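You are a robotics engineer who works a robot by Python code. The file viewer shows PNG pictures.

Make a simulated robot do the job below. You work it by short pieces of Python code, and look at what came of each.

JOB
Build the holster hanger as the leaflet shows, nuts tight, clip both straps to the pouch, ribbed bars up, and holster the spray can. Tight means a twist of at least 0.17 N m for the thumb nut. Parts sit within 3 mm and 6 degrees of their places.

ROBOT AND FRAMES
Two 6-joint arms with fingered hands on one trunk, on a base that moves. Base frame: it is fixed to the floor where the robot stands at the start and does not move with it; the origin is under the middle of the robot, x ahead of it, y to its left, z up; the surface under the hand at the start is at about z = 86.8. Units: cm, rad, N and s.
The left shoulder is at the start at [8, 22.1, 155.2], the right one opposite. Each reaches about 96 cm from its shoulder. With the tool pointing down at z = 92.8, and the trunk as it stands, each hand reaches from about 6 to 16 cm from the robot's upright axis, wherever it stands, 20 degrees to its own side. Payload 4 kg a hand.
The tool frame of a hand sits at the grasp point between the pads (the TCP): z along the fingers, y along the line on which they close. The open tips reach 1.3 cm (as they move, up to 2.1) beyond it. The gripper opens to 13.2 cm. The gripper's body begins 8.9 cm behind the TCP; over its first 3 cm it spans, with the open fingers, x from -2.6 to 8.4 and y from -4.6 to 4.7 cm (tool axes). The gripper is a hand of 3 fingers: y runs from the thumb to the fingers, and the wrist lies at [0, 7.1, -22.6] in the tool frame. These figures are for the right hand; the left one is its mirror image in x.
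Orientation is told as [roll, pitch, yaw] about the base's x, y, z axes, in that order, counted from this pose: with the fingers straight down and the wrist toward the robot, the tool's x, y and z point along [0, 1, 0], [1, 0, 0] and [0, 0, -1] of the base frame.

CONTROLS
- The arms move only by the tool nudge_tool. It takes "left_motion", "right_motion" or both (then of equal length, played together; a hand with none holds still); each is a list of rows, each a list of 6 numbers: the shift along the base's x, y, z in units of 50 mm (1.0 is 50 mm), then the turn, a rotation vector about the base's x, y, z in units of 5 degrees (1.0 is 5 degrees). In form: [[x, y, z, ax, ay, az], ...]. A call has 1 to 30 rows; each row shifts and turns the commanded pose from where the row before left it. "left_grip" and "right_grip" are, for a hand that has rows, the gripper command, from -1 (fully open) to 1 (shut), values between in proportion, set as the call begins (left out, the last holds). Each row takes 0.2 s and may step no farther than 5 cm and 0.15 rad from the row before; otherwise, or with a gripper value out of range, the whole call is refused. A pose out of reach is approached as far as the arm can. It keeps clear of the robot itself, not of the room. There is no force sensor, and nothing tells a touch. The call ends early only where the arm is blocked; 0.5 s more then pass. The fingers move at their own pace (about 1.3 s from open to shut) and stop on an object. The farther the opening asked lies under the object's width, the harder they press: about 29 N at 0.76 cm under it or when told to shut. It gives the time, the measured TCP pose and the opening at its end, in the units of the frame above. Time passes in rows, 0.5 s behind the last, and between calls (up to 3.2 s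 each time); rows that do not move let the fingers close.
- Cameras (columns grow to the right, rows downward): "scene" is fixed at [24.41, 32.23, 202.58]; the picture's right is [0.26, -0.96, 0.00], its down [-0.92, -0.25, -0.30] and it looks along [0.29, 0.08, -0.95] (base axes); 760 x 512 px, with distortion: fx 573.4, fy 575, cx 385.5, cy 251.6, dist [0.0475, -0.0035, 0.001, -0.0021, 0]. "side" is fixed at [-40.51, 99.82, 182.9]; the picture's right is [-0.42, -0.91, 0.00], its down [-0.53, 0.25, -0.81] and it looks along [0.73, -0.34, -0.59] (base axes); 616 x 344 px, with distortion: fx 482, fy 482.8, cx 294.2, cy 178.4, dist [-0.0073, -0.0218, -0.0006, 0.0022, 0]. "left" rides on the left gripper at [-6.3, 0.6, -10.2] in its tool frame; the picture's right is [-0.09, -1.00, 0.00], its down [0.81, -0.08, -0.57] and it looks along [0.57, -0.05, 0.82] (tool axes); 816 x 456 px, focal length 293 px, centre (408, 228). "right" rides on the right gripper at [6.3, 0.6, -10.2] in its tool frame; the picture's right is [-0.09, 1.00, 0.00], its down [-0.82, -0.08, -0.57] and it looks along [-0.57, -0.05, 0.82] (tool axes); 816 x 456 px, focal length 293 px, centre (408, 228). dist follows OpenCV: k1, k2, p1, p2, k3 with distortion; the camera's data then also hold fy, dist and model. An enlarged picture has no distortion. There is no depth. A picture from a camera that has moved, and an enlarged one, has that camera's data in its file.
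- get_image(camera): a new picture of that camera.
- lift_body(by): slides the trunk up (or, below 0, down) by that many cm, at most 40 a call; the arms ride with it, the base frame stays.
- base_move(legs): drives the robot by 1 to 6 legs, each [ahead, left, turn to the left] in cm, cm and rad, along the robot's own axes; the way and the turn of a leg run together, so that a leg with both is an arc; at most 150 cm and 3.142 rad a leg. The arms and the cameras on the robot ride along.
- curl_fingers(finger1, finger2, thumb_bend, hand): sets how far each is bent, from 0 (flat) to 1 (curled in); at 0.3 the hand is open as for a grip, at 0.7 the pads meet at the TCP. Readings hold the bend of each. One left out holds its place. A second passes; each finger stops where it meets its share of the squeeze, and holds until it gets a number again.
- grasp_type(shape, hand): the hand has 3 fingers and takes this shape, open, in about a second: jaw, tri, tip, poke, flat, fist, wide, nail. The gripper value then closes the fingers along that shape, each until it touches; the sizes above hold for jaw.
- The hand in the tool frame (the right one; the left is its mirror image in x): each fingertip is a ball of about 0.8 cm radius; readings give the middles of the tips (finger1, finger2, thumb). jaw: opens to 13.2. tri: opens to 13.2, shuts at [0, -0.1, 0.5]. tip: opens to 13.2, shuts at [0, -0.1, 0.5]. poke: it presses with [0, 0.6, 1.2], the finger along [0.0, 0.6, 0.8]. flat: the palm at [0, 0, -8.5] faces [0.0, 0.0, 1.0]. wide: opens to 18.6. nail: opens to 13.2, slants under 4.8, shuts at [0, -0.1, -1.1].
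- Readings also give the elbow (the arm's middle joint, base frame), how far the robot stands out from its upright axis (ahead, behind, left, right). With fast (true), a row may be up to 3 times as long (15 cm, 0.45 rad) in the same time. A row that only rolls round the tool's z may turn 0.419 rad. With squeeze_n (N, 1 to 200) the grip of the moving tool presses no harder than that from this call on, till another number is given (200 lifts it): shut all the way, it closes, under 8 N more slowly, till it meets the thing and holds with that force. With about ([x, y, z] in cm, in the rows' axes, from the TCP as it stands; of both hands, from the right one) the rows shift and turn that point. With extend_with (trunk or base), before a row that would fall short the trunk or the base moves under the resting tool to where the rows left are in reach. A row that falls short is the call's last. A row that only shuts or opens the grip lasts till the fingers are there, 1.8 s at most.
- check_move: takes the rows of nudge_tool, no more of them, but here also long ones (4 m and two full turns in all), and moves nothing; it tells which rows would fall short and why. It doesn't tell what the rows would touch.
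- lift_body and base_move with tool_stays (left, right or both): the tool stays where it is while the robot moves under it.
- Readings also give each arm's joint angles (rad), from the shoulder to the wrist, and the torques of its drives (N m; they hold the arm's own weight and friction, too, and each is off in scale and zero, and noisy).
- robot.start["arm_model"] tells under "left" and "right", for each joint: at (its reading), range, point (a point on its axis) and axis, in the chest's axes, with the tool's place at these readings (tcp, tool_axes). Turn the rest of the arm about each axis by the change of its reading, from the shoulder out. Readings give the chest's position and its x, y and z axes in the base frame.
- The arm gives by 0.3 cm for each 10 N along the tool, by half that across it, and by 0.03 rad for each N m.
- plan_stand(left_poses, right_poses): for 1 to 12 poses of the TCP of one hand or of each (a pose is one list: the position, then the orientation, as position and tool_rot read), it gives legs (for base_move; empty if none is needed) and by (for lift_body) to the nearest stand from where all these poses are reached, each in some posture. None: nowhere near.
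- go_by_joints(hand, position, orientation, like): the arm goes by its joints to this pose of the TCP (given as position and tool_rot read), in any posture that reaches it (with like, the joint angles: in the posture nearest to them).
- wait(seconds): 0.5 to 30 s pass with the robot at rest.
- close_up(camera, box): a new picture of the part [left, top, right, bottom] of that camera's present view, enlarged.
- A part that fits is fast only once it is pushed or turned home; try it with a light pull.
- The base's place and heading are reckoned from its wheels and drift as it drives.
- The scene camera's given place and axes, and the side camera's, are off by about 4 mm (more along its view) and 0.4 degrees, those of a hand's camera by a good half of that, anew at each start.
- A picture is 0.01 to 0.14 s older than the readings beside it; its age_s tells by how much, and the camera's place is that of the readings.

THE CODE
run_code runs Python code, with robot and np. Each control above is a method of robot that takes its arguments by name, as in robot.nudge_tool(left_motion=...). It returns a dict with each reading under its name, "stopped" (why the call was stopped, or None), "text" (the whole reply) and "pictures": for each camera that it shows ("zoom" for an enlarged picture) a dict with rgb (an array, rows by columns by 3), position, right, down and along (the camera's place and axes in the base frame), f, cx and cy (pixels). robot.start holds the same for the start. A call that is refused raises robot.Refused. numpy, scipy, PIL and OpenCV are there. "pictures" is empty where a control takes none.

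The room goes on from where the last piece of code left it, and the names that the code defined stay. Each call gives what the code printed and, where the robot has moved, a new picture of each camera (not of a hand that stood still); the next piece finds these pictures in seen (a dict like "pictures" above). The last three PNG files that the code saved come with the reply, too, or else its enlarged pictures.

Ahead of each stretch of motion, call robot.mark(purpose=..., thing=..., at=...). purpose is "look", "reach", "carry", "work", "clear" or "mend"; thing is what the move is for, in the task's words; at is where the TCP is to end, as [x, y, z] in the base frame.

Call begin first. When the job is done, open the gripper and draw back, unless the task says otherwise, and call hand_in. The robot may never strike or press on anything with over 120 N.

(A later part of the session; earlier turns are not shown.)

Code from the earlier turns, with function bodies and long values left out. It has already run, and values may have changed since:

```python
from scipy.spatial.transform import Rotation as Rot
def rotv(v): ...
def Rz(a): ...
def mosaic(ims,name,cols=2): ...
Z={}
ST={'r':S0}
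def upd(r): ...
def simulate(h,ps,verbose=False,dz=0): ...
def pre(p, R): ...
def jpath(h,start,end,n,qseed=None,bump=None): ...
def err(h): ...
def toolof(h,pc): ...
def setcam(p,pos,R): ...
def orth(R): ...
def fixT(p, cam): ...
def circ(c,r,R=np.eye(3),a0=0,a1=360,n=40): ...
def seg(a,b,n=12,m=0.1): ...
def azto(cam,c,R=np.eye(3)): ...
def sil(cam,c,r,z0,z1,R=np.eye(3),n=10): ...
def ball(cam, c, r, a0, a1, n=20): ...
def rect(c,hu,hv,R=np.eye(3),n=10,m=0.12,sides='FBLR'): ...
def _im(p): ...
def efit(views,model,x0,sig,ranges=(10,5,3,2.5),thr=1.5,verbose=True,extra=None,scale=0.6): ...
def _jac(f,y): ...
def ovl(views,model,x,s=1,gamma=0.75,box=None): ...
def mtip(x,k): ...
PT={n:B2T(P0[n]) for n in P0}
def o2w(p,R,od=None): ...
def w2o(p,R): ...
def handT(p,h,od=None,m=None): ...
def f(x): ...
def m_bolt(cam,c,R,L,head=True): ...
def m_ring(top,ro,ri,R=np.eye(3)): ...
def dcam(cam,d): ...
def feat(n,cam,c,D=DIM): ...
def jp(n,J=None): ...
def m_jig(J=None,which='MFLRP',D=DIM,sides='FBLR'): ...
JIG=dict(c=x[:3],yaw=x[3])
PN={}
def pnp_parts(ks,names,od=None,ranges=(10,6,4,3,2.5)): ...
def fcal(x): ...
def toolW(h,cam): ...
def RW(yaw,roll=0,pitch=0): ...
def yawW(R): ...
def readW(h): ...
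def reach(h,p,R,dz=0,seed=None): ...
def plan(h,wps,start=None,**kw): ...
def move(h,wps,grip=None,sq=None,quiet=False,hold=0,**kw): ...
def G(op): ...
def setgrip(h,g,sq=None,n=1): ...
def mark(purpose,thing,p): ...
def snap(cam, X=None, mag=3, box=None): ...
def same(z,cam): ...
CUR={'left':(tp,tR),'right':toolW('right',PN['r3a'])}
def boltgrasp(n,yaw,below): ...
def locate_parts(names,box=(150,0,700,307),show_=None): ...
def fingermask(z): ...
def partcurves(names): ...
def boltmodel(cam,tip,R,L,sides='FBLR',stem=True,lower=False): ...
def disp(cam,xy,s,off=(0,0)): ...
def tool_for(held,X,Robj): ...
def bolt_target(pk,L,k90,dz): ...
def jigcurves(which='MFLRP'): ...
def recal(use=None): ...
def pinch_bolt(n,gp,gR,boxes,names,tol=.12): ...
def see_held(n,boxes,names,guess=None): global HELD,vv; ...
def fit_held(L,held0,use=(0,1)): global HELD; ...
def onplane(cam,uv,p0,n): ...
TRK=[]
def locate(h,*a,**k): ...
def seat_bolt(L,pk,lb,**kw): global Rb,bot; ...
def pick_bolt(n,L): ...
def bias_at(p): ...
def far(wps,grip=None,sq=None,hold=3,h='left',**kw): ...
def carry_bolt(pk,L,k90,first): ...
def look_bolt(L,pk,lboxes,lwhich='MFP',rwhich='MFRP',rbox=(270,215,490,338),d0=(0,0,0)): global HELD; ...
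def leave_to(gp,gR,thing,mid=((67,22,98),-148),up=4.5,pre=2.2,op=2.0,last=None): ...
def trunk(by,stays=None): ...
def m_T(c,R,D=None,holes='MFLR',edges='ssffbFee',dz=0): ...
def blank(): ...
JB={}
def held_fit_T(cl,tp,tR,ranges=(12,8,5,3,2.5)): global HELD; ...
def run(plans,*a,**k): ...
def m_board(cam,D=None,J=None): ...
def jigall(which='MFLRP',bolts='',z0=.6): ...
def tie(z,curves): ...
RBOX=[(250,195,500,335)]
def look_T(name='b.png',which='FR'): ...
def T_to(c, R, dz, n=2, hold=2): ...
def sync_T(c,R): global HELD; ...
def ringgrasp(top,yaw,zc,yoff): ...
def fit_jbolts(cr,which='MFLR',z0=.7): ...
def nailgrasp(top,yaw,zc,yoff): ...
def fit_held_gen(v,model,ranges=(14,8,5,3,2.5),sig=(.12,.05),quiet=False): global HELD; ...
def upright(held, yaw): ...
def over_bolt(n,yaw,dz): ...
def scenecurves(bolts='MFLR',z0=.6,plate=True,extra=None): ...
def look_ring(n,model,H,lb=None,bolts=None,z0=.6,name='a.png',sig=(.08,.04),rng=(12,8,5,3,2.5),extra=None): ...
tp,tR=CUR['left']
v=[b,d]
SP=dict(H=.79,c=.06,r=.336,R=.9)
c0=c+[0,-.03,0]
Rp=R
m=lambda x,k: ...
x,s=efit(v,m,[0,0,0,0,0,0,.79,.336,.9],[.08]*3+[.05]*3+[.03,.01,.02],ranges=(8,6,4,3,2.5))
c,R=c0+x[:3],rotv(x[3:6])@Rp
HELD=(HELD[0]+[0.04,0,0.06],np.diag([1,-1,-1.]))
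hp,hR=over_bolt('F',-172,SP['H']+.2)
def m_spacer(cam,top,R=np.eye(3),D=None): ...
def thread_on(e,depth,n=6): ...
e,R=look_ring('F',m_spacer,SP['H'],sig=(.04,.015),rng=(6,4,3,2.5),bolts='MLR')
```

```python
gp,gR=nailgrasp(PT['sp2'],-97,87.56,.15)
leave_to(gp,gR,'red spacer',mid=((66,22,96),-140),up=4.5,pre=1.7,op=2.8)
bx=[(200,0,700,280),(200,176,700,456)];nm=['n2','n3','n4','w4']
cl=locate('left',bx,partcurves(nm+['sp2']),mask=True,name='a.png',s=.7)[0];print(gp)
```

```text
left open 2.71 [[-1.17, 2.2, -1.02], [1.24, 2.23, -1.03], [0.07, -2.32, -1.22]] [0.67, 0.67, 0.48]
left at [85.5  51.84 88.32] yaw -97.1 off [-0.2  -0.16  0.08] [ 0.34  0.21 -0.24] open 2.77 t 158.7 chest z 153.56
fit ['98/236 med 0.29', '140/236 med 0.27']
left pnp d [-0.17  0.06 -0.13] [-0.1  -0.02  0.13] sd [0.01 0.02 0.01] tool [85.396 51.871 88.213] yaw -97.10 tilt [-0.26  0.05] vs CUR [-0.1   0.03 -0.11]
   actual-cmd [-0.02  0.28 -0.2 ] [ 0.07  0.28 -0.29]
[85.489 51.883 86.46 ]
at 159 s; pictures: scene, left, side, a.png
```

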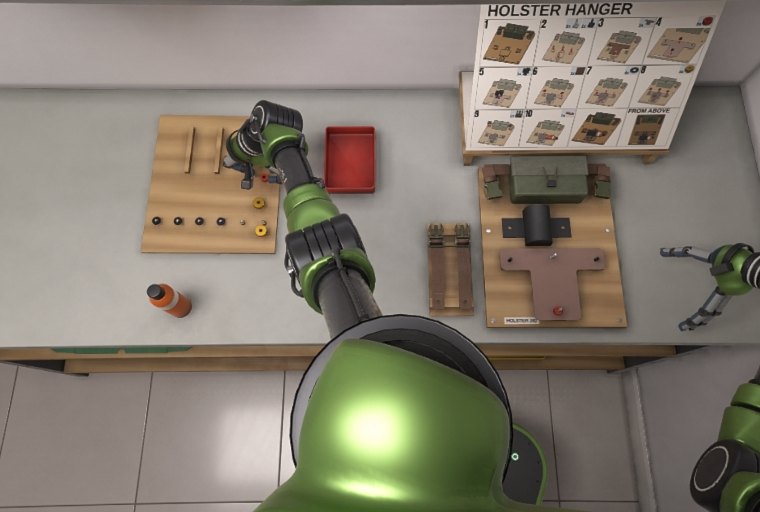

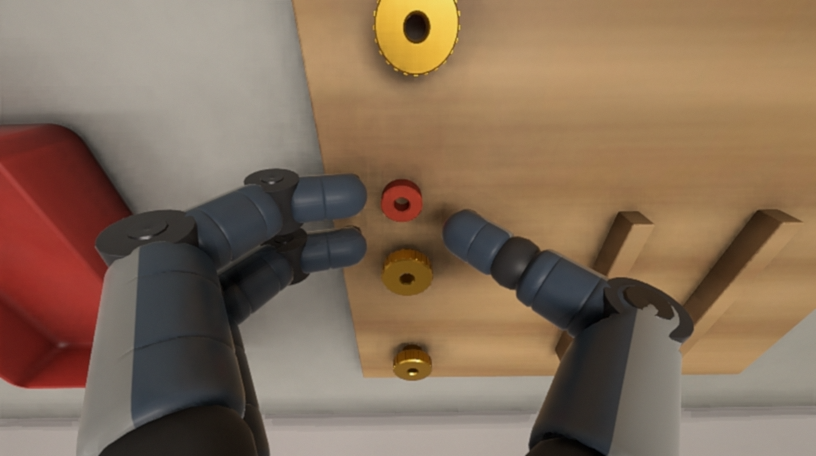

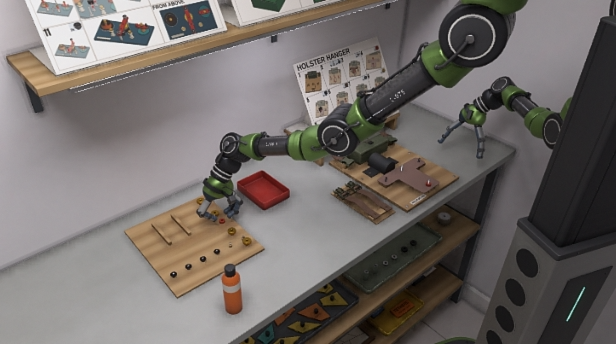

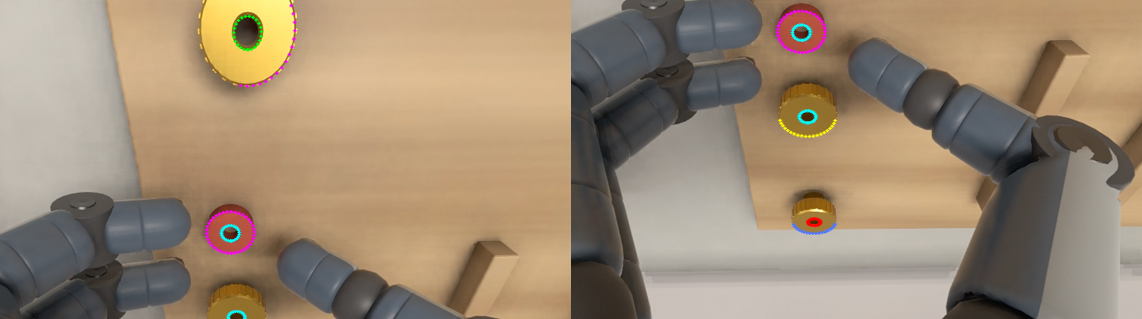

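```python
move('left',[(gp-[0,0,.03],gR)],n=4,hold=1)
cl=locate('left',bx,partcurves(nm+['sp2']),mask=True)[0];tp,tR=CUR['left'];d=tR.T@(PT['sp2']-tp);print('spacer top in tool',d)
if abs(d[0])<.2 and d[2]<-.98:
    r=setgrip('left',1,sq=5)
    mark('carry','red spacer',jp('M')+[0,0,.5])
    move('left',[(tp+[0,0,2.4],tR)],n=3,hold=0,quiet=True);print(ST['r']['left_opening'])
    if ST['r']['left_opening']>0.6:
        HELD=(np.array([-.06,.05,-1.08]),np.diag([1,-1,-1.]))
        hp,hR=over_bolt('M',-203,SP['H']+.35)
        far([((80,42,94),RW(-112)),((68,20,95.5),RW(-155)),(hp+[0,4,3.5],Rz(.08)@hR),(hp+[0,0,1.5],hR),(hp,hR)],v=4)
        LBX=[(0,0,516,288),(150,168,666,456)]
        e,R=look_ring('M',m_spacer,SP['H'],sig=(.06,.03),rng=(10,6,4,3,2.5),z0=1.2)
```

```text
left at [85.66 52.2  86.7 ] yaw -97.0 off [0.17 0.32 0.27] [ 0.23 -0.03  0.03] open 2.77 t 160.1 chest z 153.47
fit ['84/236 med 0.23', '123/236 med 0.34']
left pnp d [-0.03  0.05 -0.07] [0.05 0.22 0.03] sd [0.   0.01 0.01] tool [85.511 52.141 86.598] yaw -97.12 tilt [-0.11  0.25] vs CUR [0.02 0.26 0.17]
   actual-cmd [ 0.    0.54 -0.03] [ 0.33  0.38 -0.4 ]
spacer top in tool [ 0.008  0.405 -0.937]
at 160 s; pictures: scene, left, side, b.png
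```

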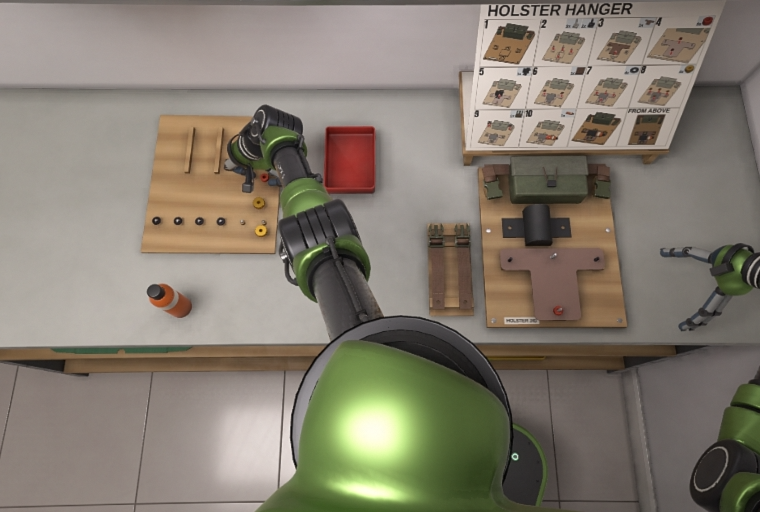

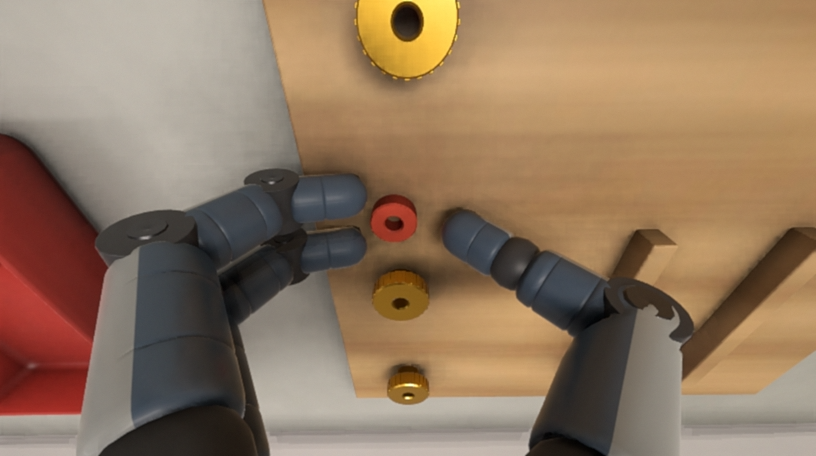

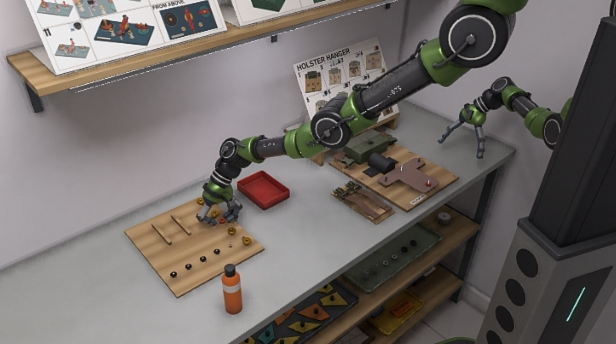

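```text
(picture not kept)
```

```python
r=setgrip('left',1,sq=5)
mark('carry','red spacer',jp('M')+[0,0,.5])
CUR['left']=(tp-[0,.2,.17],tR);tp=CUR['left'][0]
move('left',[(tp+[0,0,2.4],tR)],n=3,hold=0,quiet=True);print(ST['r']['left_opening'])
TRK.pop()
if ST['r']['left_opening']>0.6:
    HELD=(np.array([-.03,.1,-1.05]),np.diag([1,-1,-1.]))
    hp,hR=over_bolt('M',-203,SP['H']+.4)
    far([((80,42,94),RW(-112)),((68,20,95.5),RW(-155)),(hp+[0,4,3.5],Rz(.08)@hR),(hp+[0,0,1.5],hR),(hp,hR)],v=4)
    LBX=[(0,0,516,288),(150,168,666,456)]
    e,R=look_ring('M',m_spacer,SP['H'],sig=(.08,.03),rng=(14,8,5,3,2.5),z0=1.2)
```

```text
left open 1.0 [[-1.24, 1.21, -1.06], [1.23, 1.13, -1.07], [-0.01, -1.32, -1.28]] [0.73, 0.73, 0.53]
0.82
left at [66.79 -8.83 91.22] yaw 156.9 off [0.18 0.15 0.23] [-0.04  0.03  0.26] open 0.8 t 168.2 chest z 153.61
fit ['91/464 med 0.31', '137/464 med 0.28']
left pnp d [ 0.01 -0.03 -0.15] [-0.1   0.04 -0.  ] sd [0.01 0.01 0.01] tool [66.744 -8.956 91.143] yaw 156.77 tilt [0.22 0.02] vs CUR [-0.04 -0.13 -0.08]
   actual-cmd [ 0.13  0.36 -0.05] [ 0.03 -0.27 -0.28]
fit ['350/464 med 0.34']
right pnp d [ 0.1   0.03 -0.08] [0.   0.07 0.07] sd [0.01 0.01 0.01] tool [ 59.246 -31.831  92.07 ] yaw -172.11 tilt [-3.47 23.78] vs CUR [ 0.01 -0.   -0.01]
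fit ['67/116 med 0.64', '62/96 med 0.39']
held moved [ 0.076 -0.015 -0.021] [-0.5  2.8 -0. ] in tool [-0.046  0.024 -1.029] axis [0.044 0.008 0.999]
>>> bottom - tip [0.061 0.192 0.564]
at 168 s; pictures: scene, left, side, b.png, a.png
```

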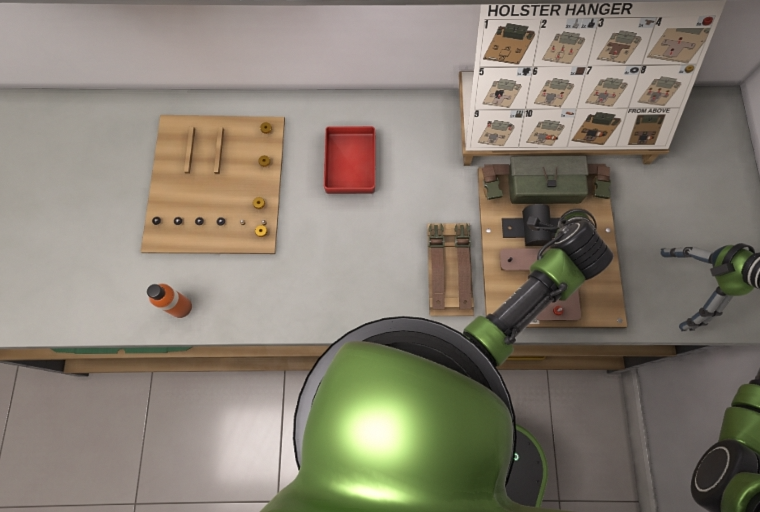

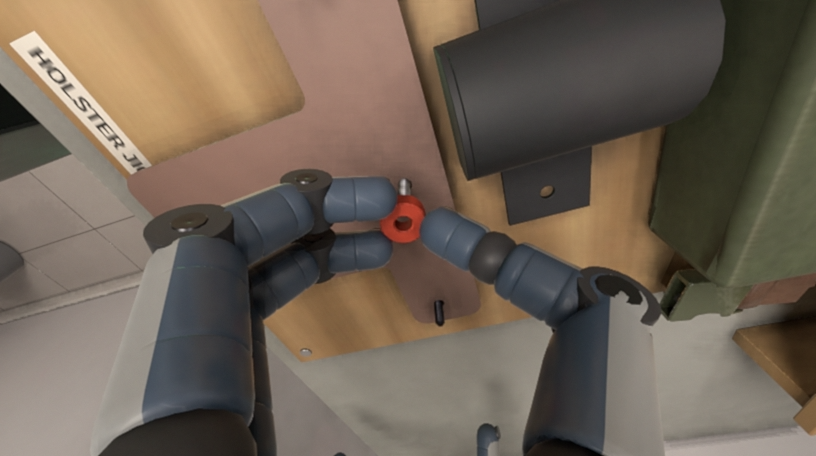

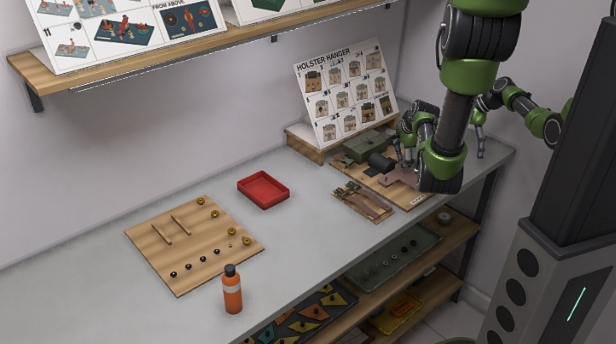

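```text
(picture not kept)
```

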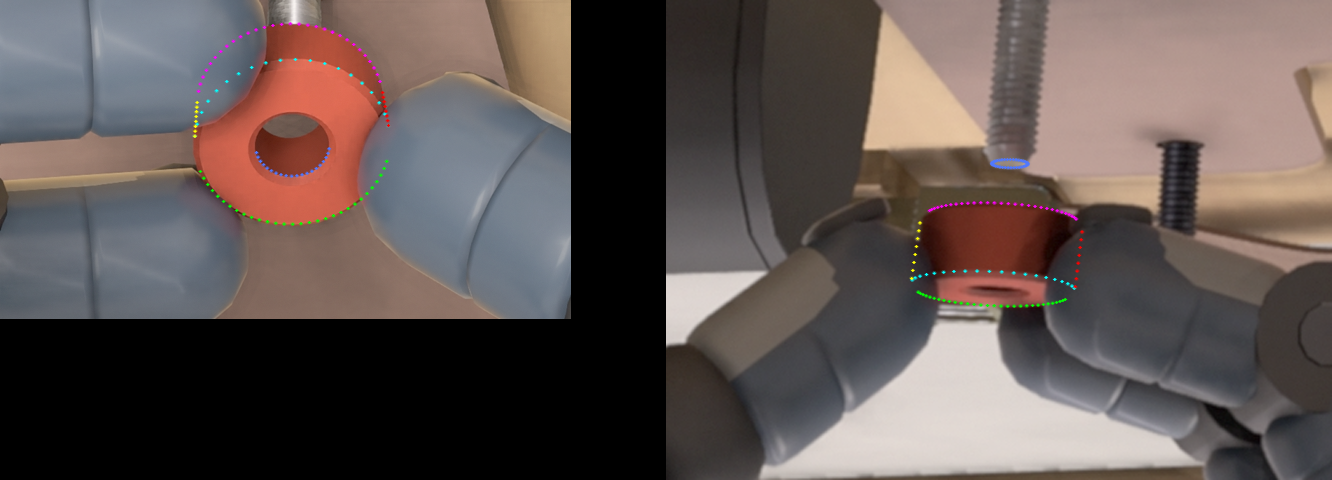

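```python
def thread_on(e,depth,n=7):
    tp,tR=CUR['left'];p1=tp-e*[1,1,0]-[0,0,max(e[2]-.15,0)];p2=tp-e-[0,0,.25];p3=tp-e-[0,0,depth]
    pts=[tp,(tp+p1)/2-e*[.25,.25,0],p1,(p1+p2)/2,p2]+[p2+(p3-p2)*k/(n-3) for k in range(1,n-2)]+[p3]
    ps=[(p,tR) for p in pts];run({'left':(ps,[w2o(*x) for x in ps])})
thread_on(e,2.05)
e,R=look_ring('M',m_spacer,SP['H'],sig=(.04,.015),rng=(6,4,3,2.5),bolts='FLR',z0=1.2)
```

```text
left at [66.75 -9.   88.45] yaw 156.8 off [ 0.07  0.14 -0.08] [ 0.16 -0.23  0.02] open 0.81 t 170.2 chest z 153.61
fit ['58/428 med 0.19', '138/428 med 0.19']
left pnp d [-0.07 -0.03 -0.12] [-0.2   0.03  0.02] sd [0.01 0.01 0.01] tool [66.775 -9.117 88.405] yaw 156.73 tilt [ 0.23 -0.06] vs CUR [ 0.09  0.03 -0.12]
   actual-cmd [ 0.23  0.39 -0.17] [-0.05 -0.27 -0.32]
fit ['309/428 med 0.36']
right pnp d [ 0.09  0.03 -0.07] [-0.01  0.07  0.06] sd [0.01 0.01 0.01] tool [ 59.242 -31.839  92.076] yaw -172.12 tilt [-3.47 23.77] vs CUR [-0.   -0.01  0.01]
fit ['45/116 med 0.33', '65/96 med 0.26']
held moved [-0.033  0.025  0.039] [-1.  -1.8  0.1] in tool [-0.056  0.064 -1.068] axis [0.013 0.026 1.   ]
>>> bottom - tip [ 0.083  0.044 -2.136]
at 170 s; pictures: scene, left, side, b.png, a.png
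```

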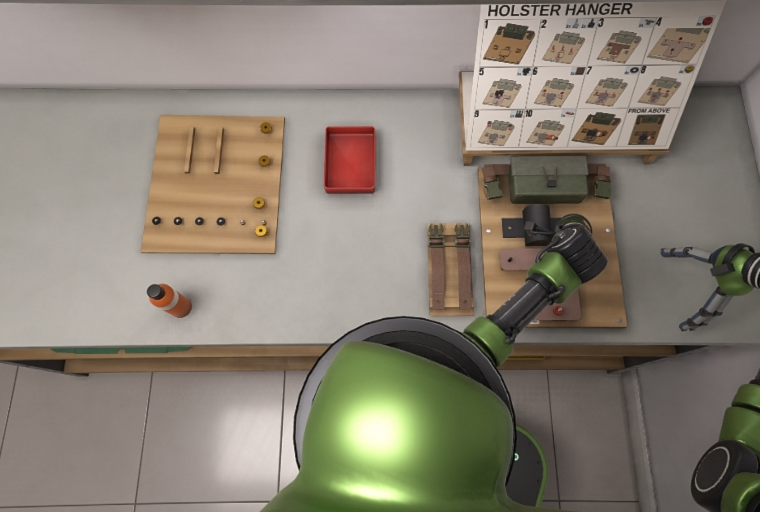

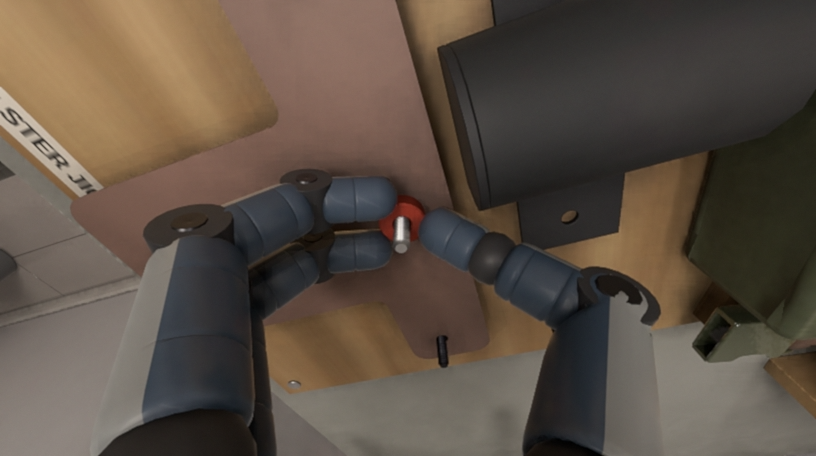

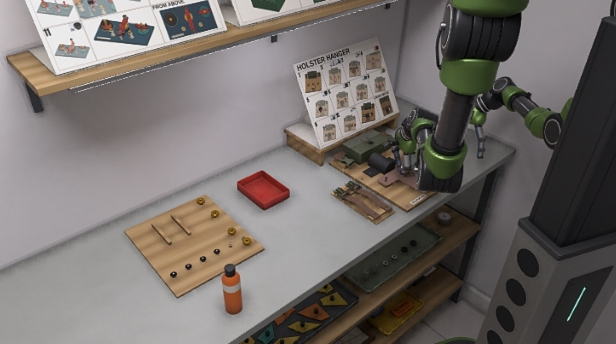

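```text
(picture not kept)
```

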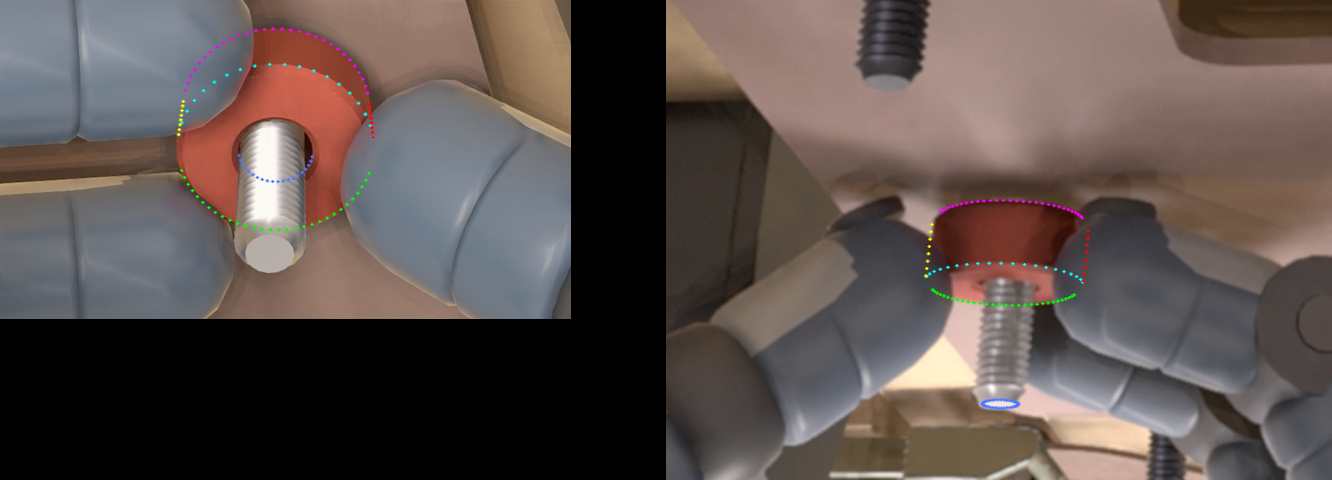

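```python
HD=dict(ex=2.17,ey=7.19,hr=.37,x0=-4.06,x1=3.85,hw=2.64,th=.28)
def m_hol(cam,c,R,D=None,body=True,sides=(1,-1),holes=True):
    D=D or HD;P=lambda a,b,z=0:c+R@[a,b,z];cs=[]
    for s in sides:
        if holes: cs.append(circ(P(0,5.6*s),D['hr'],R,n=28))
        cs.append(seg(P(-D['ex'],s*D['ey']),P(D['ex'],s*D['ey']),14,.06))
        for e_ in(1,-1): cs.append(seg(P(e_*D['ex'],s*3.2),P(e_*D['ex'],s*D['ey']),14,.06))
    return cs
vv=[fixT(Z['sc_j3'],'scene'),fixT(Z['sd_j2'],'side'),PN['l0a'],PN['r2a']]
m=lambda x,k:(vv[k],m_hol(vv[k],x[:3],Rz(x[3]),dict(HD,ex=x[4],ey=x[5],hr=x[6])))
x,s=efit(vv,m,[73.63,-6.67,87.5,0,2.17,7.19,.37],[.05,.05,.05,.01,.03,.03,.02],ranges=(4,3,2.5,2));print(x,np.degrees(x[3]));HD.update(ex=x[4],ey=x[5],hr=x[6]);HP=(x[:3].copy(),Rz(x[3]))
gR=RW(np.degrees(x[3])-90);gp=HP[0]+HP[1]@[-.2,0,1.25+.47]+gR@[0,.05,0];print(gp,reach('left',gp,gR),reach('left',gp+[0,0,4.5],gR))
tp,tR=CUR['left'];mark('clear','red spacer',tp+[0,0,5]);setgrip('left',G(2.6))
move('left',[(tp+[0,0,3.5],tR),(tp+[1.5,0.5,6.3],RW(-190))],v=3,quiet=True)
mark('reach','holster',gp);upd(robot.grasp_type(shape='jaw',hand='left'))
far([(gp+[-1.5,0,5.6],RW(-115)),(gp+[0,0,4.6],gR),(gp+[0,0,2.6],gR)],grip=G(7.6),v=2.5,hold=3);blank()
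```

```text
fit ['131/140 med 0.42', '90/140 med 0.42', '56/140 med 0.25', '98/140 med 0.47']
[73.628 -6.674 87.49   0.     2.224  7.209  0.338] 0.017798057519709514
[73.428 -6.724 89.21 ] mg 0.23 elbq 0.70 q6 -1.78 q7 -0.81 mg 0.07 elbq 0.94 q6 -1.94 q7 -0.91
left open 2.5 [[-1.24, 2.04, -1.06], [1.22, 2.12, -1.12], [0.01, -2.18, -1.09]] [0.67, 0.67, 0.48]
left at [73.41 -6.33 91.96] yaw -90.0 off [-0.1   0.24  0.12] [-0.24  0.16  0.11] open 7.57 t 177.8 chest z 153.58
at 178 s; pictures: scene, left, side, b.png
```

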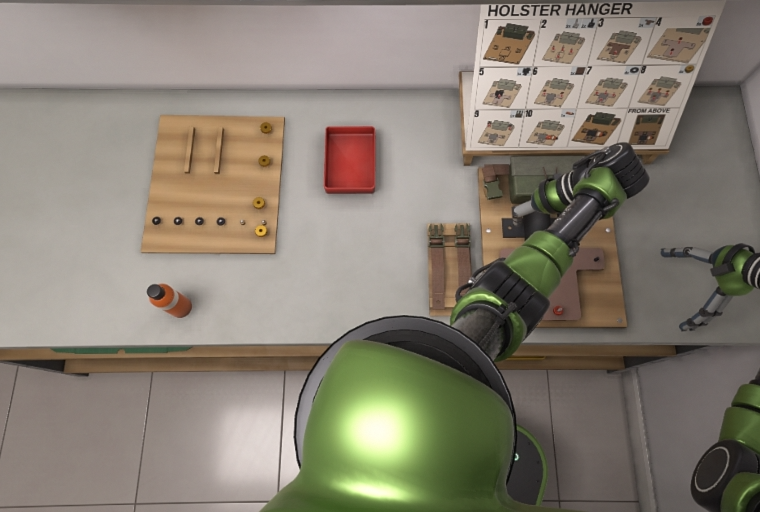

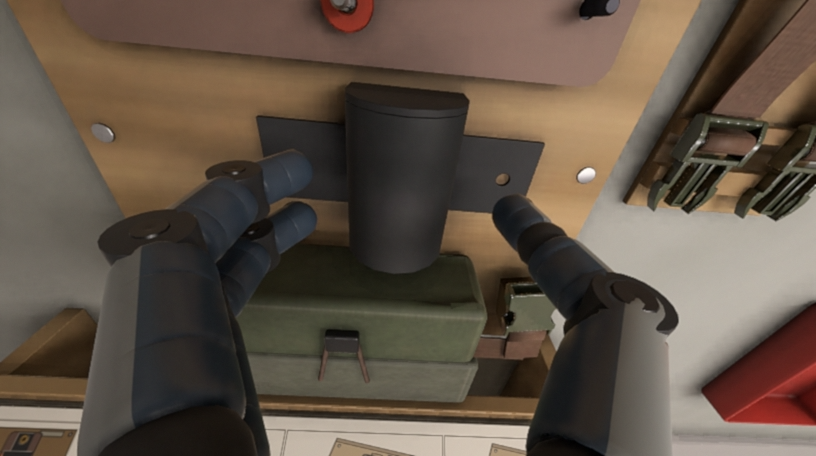

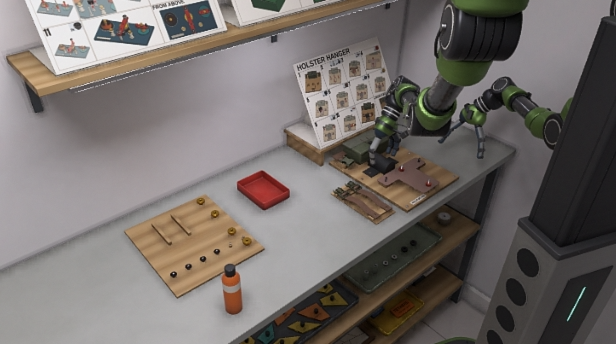

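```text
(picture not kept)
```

```python
hb=[(60,0,460,224),(300,0,700,224)]
cl=locate('left',hb,scenecurves('',extra=lambda cam:m_hol(cam,*HP)),mask=True)[0]
Z['l_sockL']=same(snap('left',box=[460,265,596,341+20]),cl);Z['l_plugs']=same(snap('left',box=[620,100,816,225]),cl)
move('left',[(gp+[0,0,1],gR),(gp,gR)],n=4,hold=2)
cl=locate('left',hb,scenecurves('',extra=lambda cam:m_hol(cam,*HP)),mask=True)[0];tp,tR=CUR['left'];print(tp-gp)
if np.abs(tp-gp).max()<.25:
    setgrip('left',1,sq=14)
    mark('carry','holster',jp('M')+[-5.6,0,3.1])
    HELD=(tR.T@(HP[0]-tp),tR.T@HP[1])
    move('left',[(tp+[0,0,4.2],tR)],n=5,hold=1)
    cl=locate('left',hb,scenecurves('ML',z0=1.2),mask=True)[0];tp,tR=CUR['left']
    v=[same(snap('left',box=[230,60,600,267]),cl),snap('side',tp,6)];v[0]['mask']=fingermask(v[0])
    c,R,m,x=fit_held_gen(v,m_hol,sig=(.12,.02));mosaic(ovl(v,m,x,s=1),'a.png')
```

```text
fit ['86/460 med 0.08', '117/460 med 0.14']
left pnp d [-0.01 -0.06 -0.26] [ 0.09 -0.16  0.07] sd [0.01 0.01 0.01] tool [73.453 -6.477 91.899] yaw -90.02 tilt [-0.06  0.32] vs CUR [-0.05  0.1   0.06]
   actual-cmd [ 0.18  0.49 -0.11] [ 0.29 -0.12 -0.19]
left at [73.54 -6.61 89.32] yaw -90.1 off [0.11 0.11 0.11] [-0.23  0.34 -0.12] open 7.57 t 179.1 chest z 153.58
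fit ['49/460 med 0.21', '76/460 med 0.29']
left pnp d [ 0.03  0.08 -0.12] [ 0.17 -0.22  0.02] sd [0.01 0.01 0.01] tool [73.544 -6.734 89.174] yaw -90.05 tilt [-0.14 -0.09] vs CUR [ 0.12 -0.01 -0.04]
   actual-cmd [ 0.29  0.48 -0.15] [ 0.2   0.02 -0.26]
[ 0.116 -0.01  -0.036]
left open 4.85 [[-1.18, 3.24, 0.5], [1.17, 3.2, 0.47], [0.03, -3.2, 0.47]] [0.55, 0.55, 0.55]
left at [73.6  -6.66 93.45] yaw -90.1 off [0.05 0.08 0.08] [-0.14  0.2  -0.05] open 4.85 t 182.5 chest z 153.58
fit ['59/392 med 0.16', '74/392 med 0.14']
left pnp d [ 0.04  0.02 -0.08] [ 0.15 -0.14  0.09] sd [0.01 0.02 0.01] tool [73.692 -6.722 93.398] yaw -90.02 tilt [-0.18 -0.08] vs CUR [0.15 0.01 0.02]
   actual-cmd [ 0.44  0.49 -0.13] [ 0.21  0.07 -0.23]
fit ['62/140 med 0.63', '74/140 med 0.77']
held moved [ 0.073  0.002 -0.008] [-0.4 -1.5 -0.4] in tool [ 0.161 -0.064  1.691] axis [-0.026  0.006  1.   ]
at 182 s; pictures: scene, left, side, b.png, a.png
```

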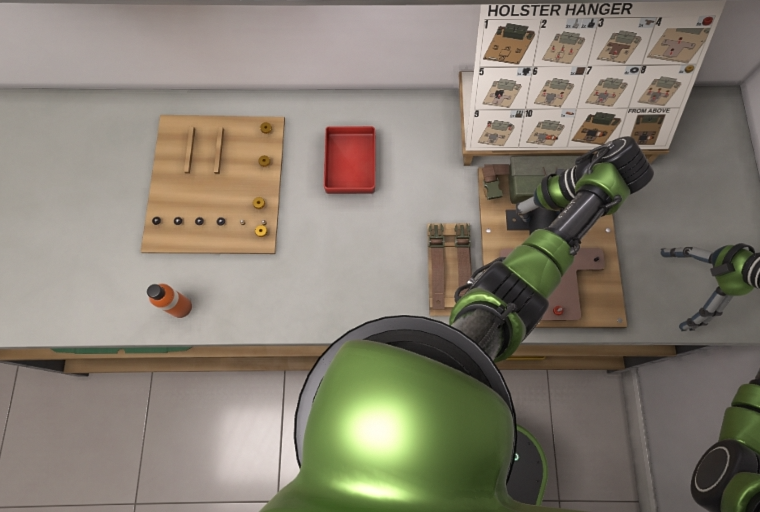

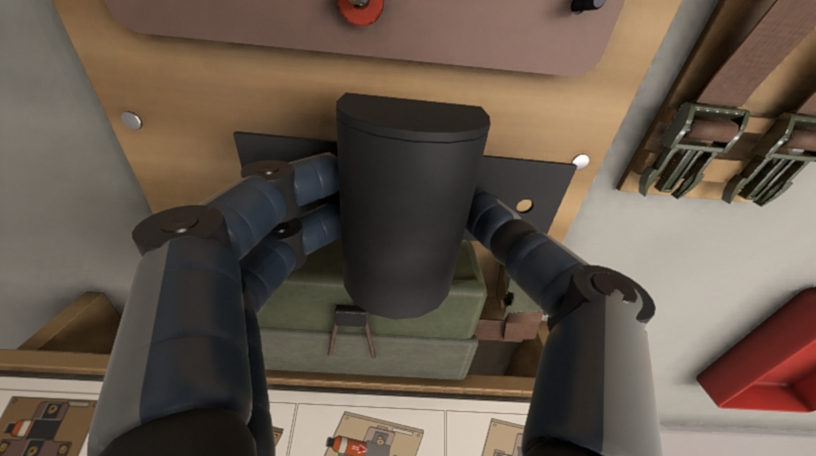

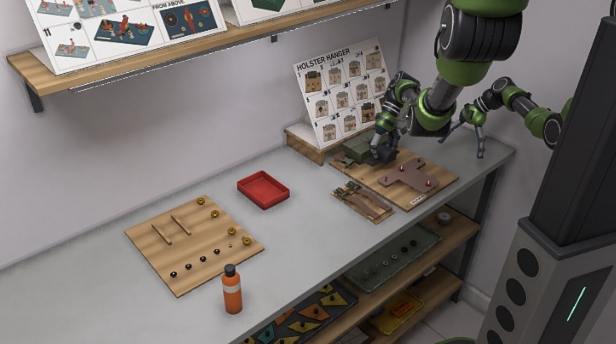

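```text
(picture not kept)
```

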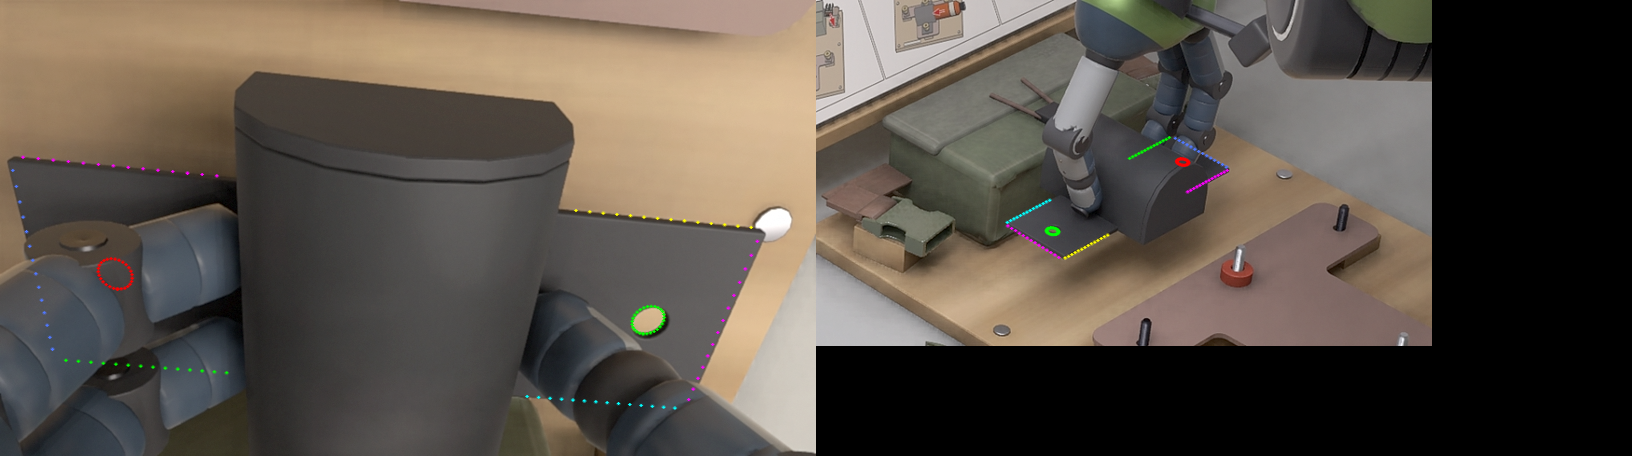

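```python
HELD=(HELD[0]*[1,1,1],rotv(Rot.from_matrix(HELD[1]@np.diag([1,-1,-1.]).T).as_rotvec()*[1,.3,1])@np.diag([1,-1,-1.])) if False else HELD
RHol=Rz(JIG['yaw']-np.pi/2);cH=(JB['M']+JB['F'])/2
hp,hR=tool_for(HELD,cH+[0,0,.28+.45],RHol);print(hp,yawW(hR),reach('left',hp,hR))
far([(tp+[-3,-.5,.8],Rz(-.3)@tR),(hp+[1,0,1.1],Rz(.12)@hR),(hp+[0,0,.7],hR),(hp,hR)],v=2.5,w=.12)
def m_hol2(cam,c,R):
    cs=m_hol(cam,c,R,holes=False)
    for s in(1,-1):
        h=c+R@[0,5.6*s,0];a=azto(cam,h,R);cs.append(circ(h,HD['hr'],R,a0=a-80,a1=a+80,n=20))
    return cs
def look_hol(sig=(.12,.02),rng=(10,7,5,3,2.5)):
    cl=locate('left',[(60,0,460,224),(356,0,756,224)],scenecurves('L',z0=.6),mask=True,ranges=(8,5,3,2.5))[0]
    cr=locate('right',RBOX,scenecurves('MFR',1.2),ranges=(6,4,2.5,2))[0]
    tp,tR=CUR['left'];c0=tp+tR@HELD[0]
    v=[same(snap('left',box=[230,60,600,267]),cl),same(snap('right',c0,3.6),cr),tie(snap('side',c0,6),scenecurves('L')),tie(snap('scene',c0,6),scenecurves('L'))];v[0]['mask']=fingermask(v[0])
    c,R,m,x=fit_held_gen(v,m_hol2,sig=sig,ranges=rng)
    eM,eF=c+R@[0,5.6,-.28]-JB['M'],c+R@[0,-5.6,-.28]-JB['F'];print('>>> M',eM,'F',eF,'rot',np.degrees(Rot.from_matrix(R@RHol.T).as_rotvec()))
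    mosaic(ovl(v,m,x,s=.9),'a.png');return c,R
cHol,RH=look_hol()
```

```text
[60.976 -9.026 93.242] -179.61868100436274 mg 0.69 elbq 1.61 q6 -1.31 q7 -2.09
left at [60.84 -8.83 93.33] yaw -179.4 off [-0.39  0.02  0.04] [0.21 0.05 0.31] open 4.85 t 186.3 chest z 153.48
fit ['36/356 med 0.24', '36/356 med 0.15']
left pnp d [ 0.17  0.04 -0.09] [-0.    0.12  0.06] sd [0.02 0.03 0.01] tool [60.897 -8.922 93.263] yaw -179.55 tilt [0.27 1.61] vs CUR [-0.34 -0.07 -0.02]
   actual-cmd [ 0.1   0.43 -0.15] [-0.01 -0.04 -0.05]
fit ['341/428 med 0.35']
right pnp d [ 0.07  0.02 -0.09] [0.02 0.02 0.05] sd [0.01 0.01 0.01] tool [ 59.237 -31.842  92.067] yaw -172.13 tilt [-3.41 23.8 ] vs CUR [-0.01 -0.   -0.01]
fit ['70/124 med 0.44', '109/124 med 0.36', '55/124 med 0.33', '61/124 med 0.40']
held moved [-0.066  0.05   0.112] [ 1.1 -1.2  0.4] in tool [0.107 0.001 1.581] axis [-0.021 -0.019  1.   ]
>>> M [-0.131  0.183  0.706] F [-0.146  0.135  0.458] rot [ 1.061 -1.21   0.498]
at 186 s; pictures: scene, left, side, b.png, a.png
```

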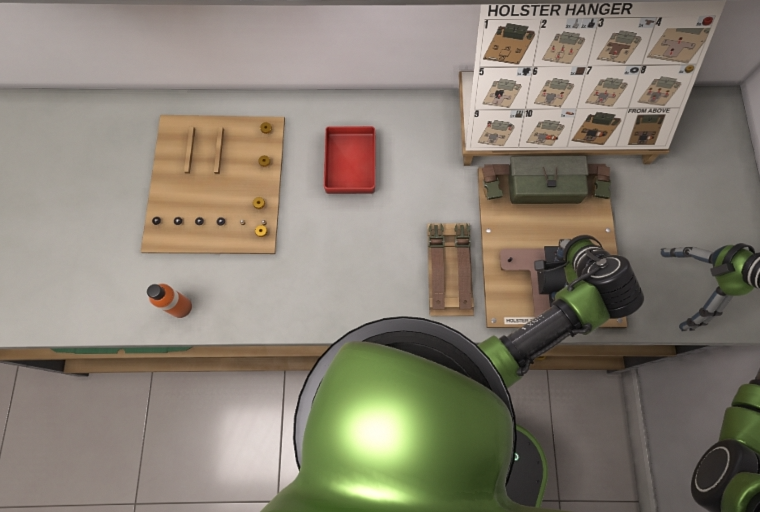

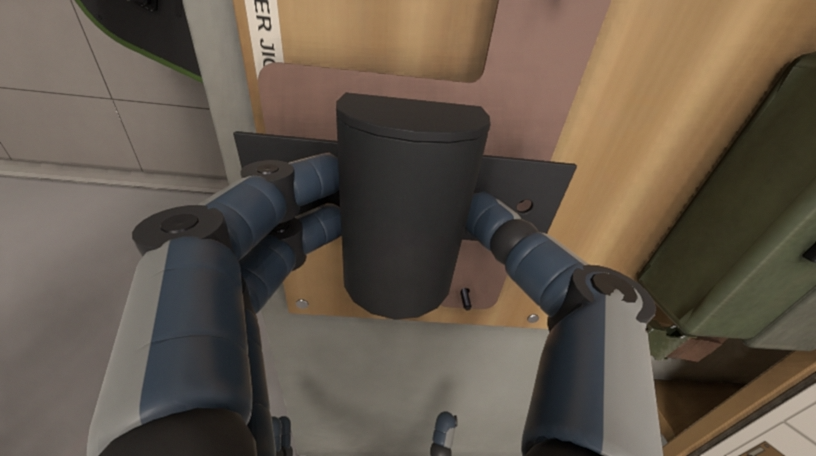

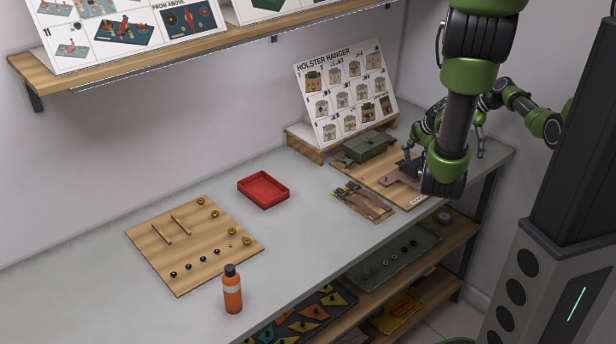

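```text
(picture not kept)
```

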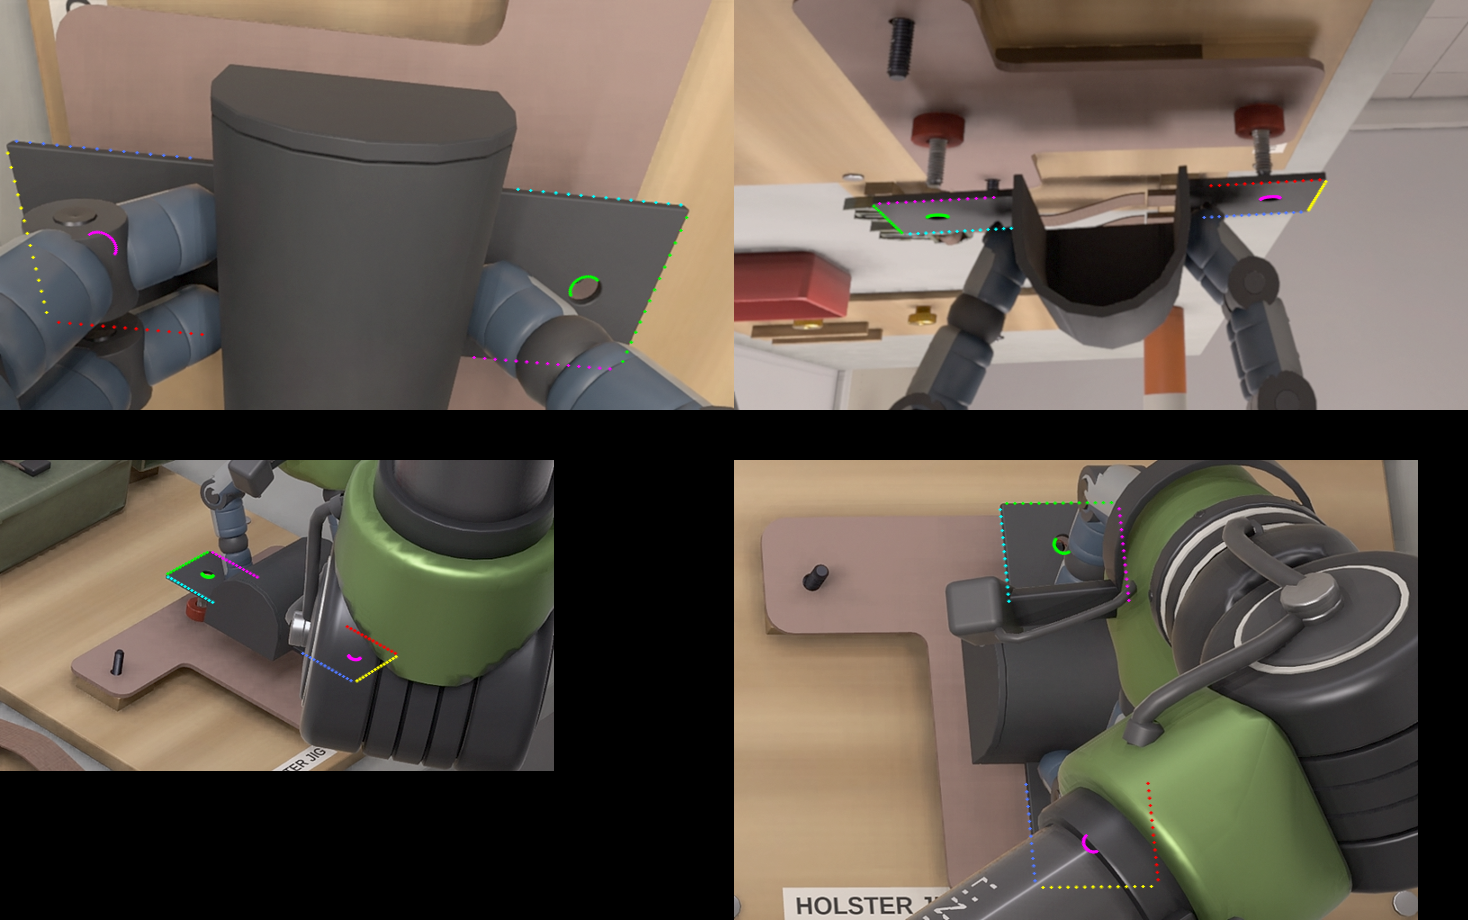

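```python
dB=JB['M']-JB['F'];RHol=Rz(np.arctan2(dB[1],dB[0])-np.pi/2)
hp,hR=tool_for(HELD,cH+[0,0,.28+.2],RHol);move('left',[(hp,hR)],n=2,hold=2)
cHol,RH=look_hol(sig=(.06,.01),rng=(6,4,3,2.5))
```

```text
left at [61.24 -8.93 92.92] yaw 179.9 off [0.17 0.11 0.04] [ 0.37 -0.13 -0.24] open 4.85 t 187.2 chest z 153.48
fit ['37/356 med 0.18', '31/356 med 0.20']
left pnp d [ 0.03  0.03 -0.2 ] [0.02 0.15 0.02] sd [0.02 0.03 0.01] tool [61.158 -9.021 92.875] yaw 179.94 tilt [-0.92  0.83] vs CUR [ 0.08  0.02 -0.  ]
   actual-cmd [ 0.18  0.45 -0.15] [ 0.27 -0.05 -0.3 ]
fit ['306/428 med 0.39']
right pnp d [ 0.08  0.03 -0.1 ] [0.05 0.01 0.06] sd [0.01 0.01 0.01] tool [ 59.241 -31.827  92.052] yaw -172.12 tilt [-3.42 23.83] vs CUR [ 0.    0.01 -0.02]
fit ['68/124 med 0.51', '114/124 med 0.35', '56/124 med 0.36', '62/124 med 0.49']
held moved [-0.     0.005  0.012] [-0.1  0.1  0. ] in tool [0.102 0.001 1.569] axis [ 0.001 -0.003  1.   ]
>>> M [0.091 0.014 0.207] F [0.073 0.061 0.208] rot [ 0.196  0.057 -0.242]
at 187 s; pictures: scene, left, side, b.png, a.png
```

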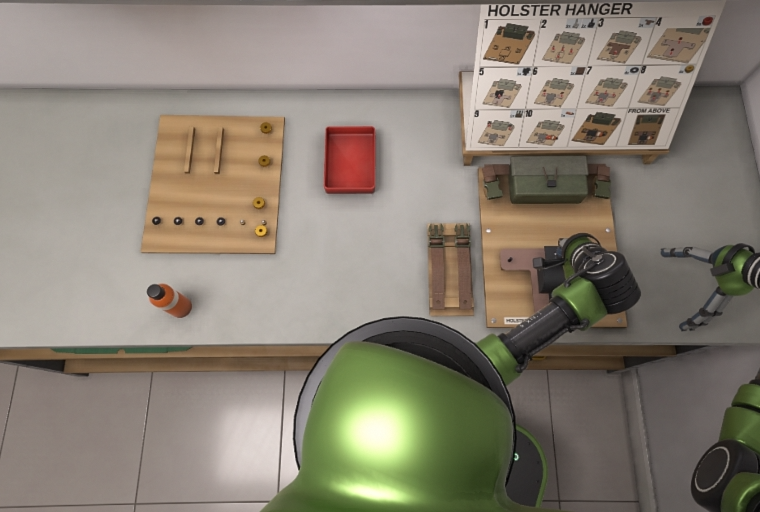

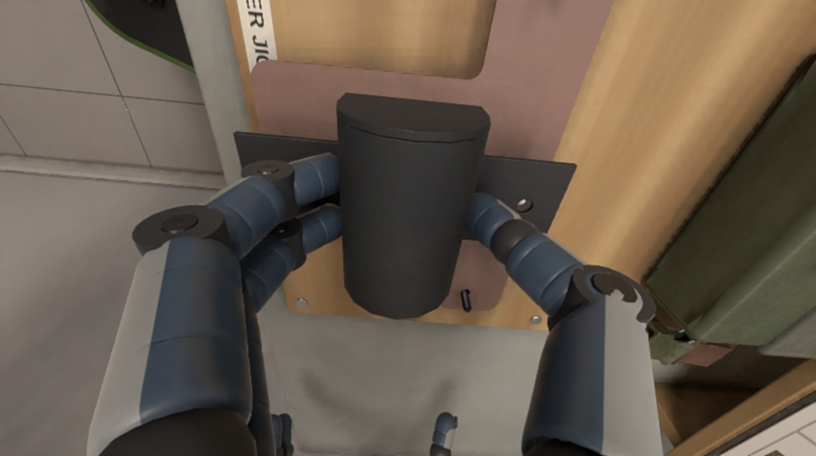

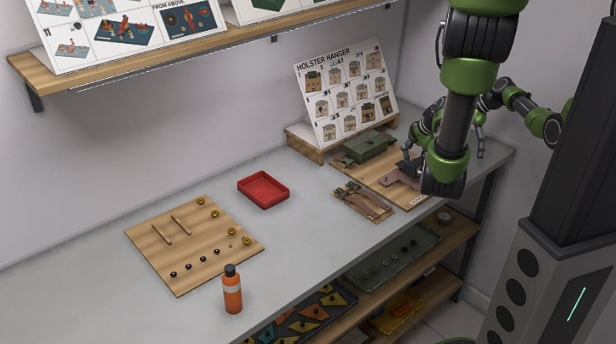

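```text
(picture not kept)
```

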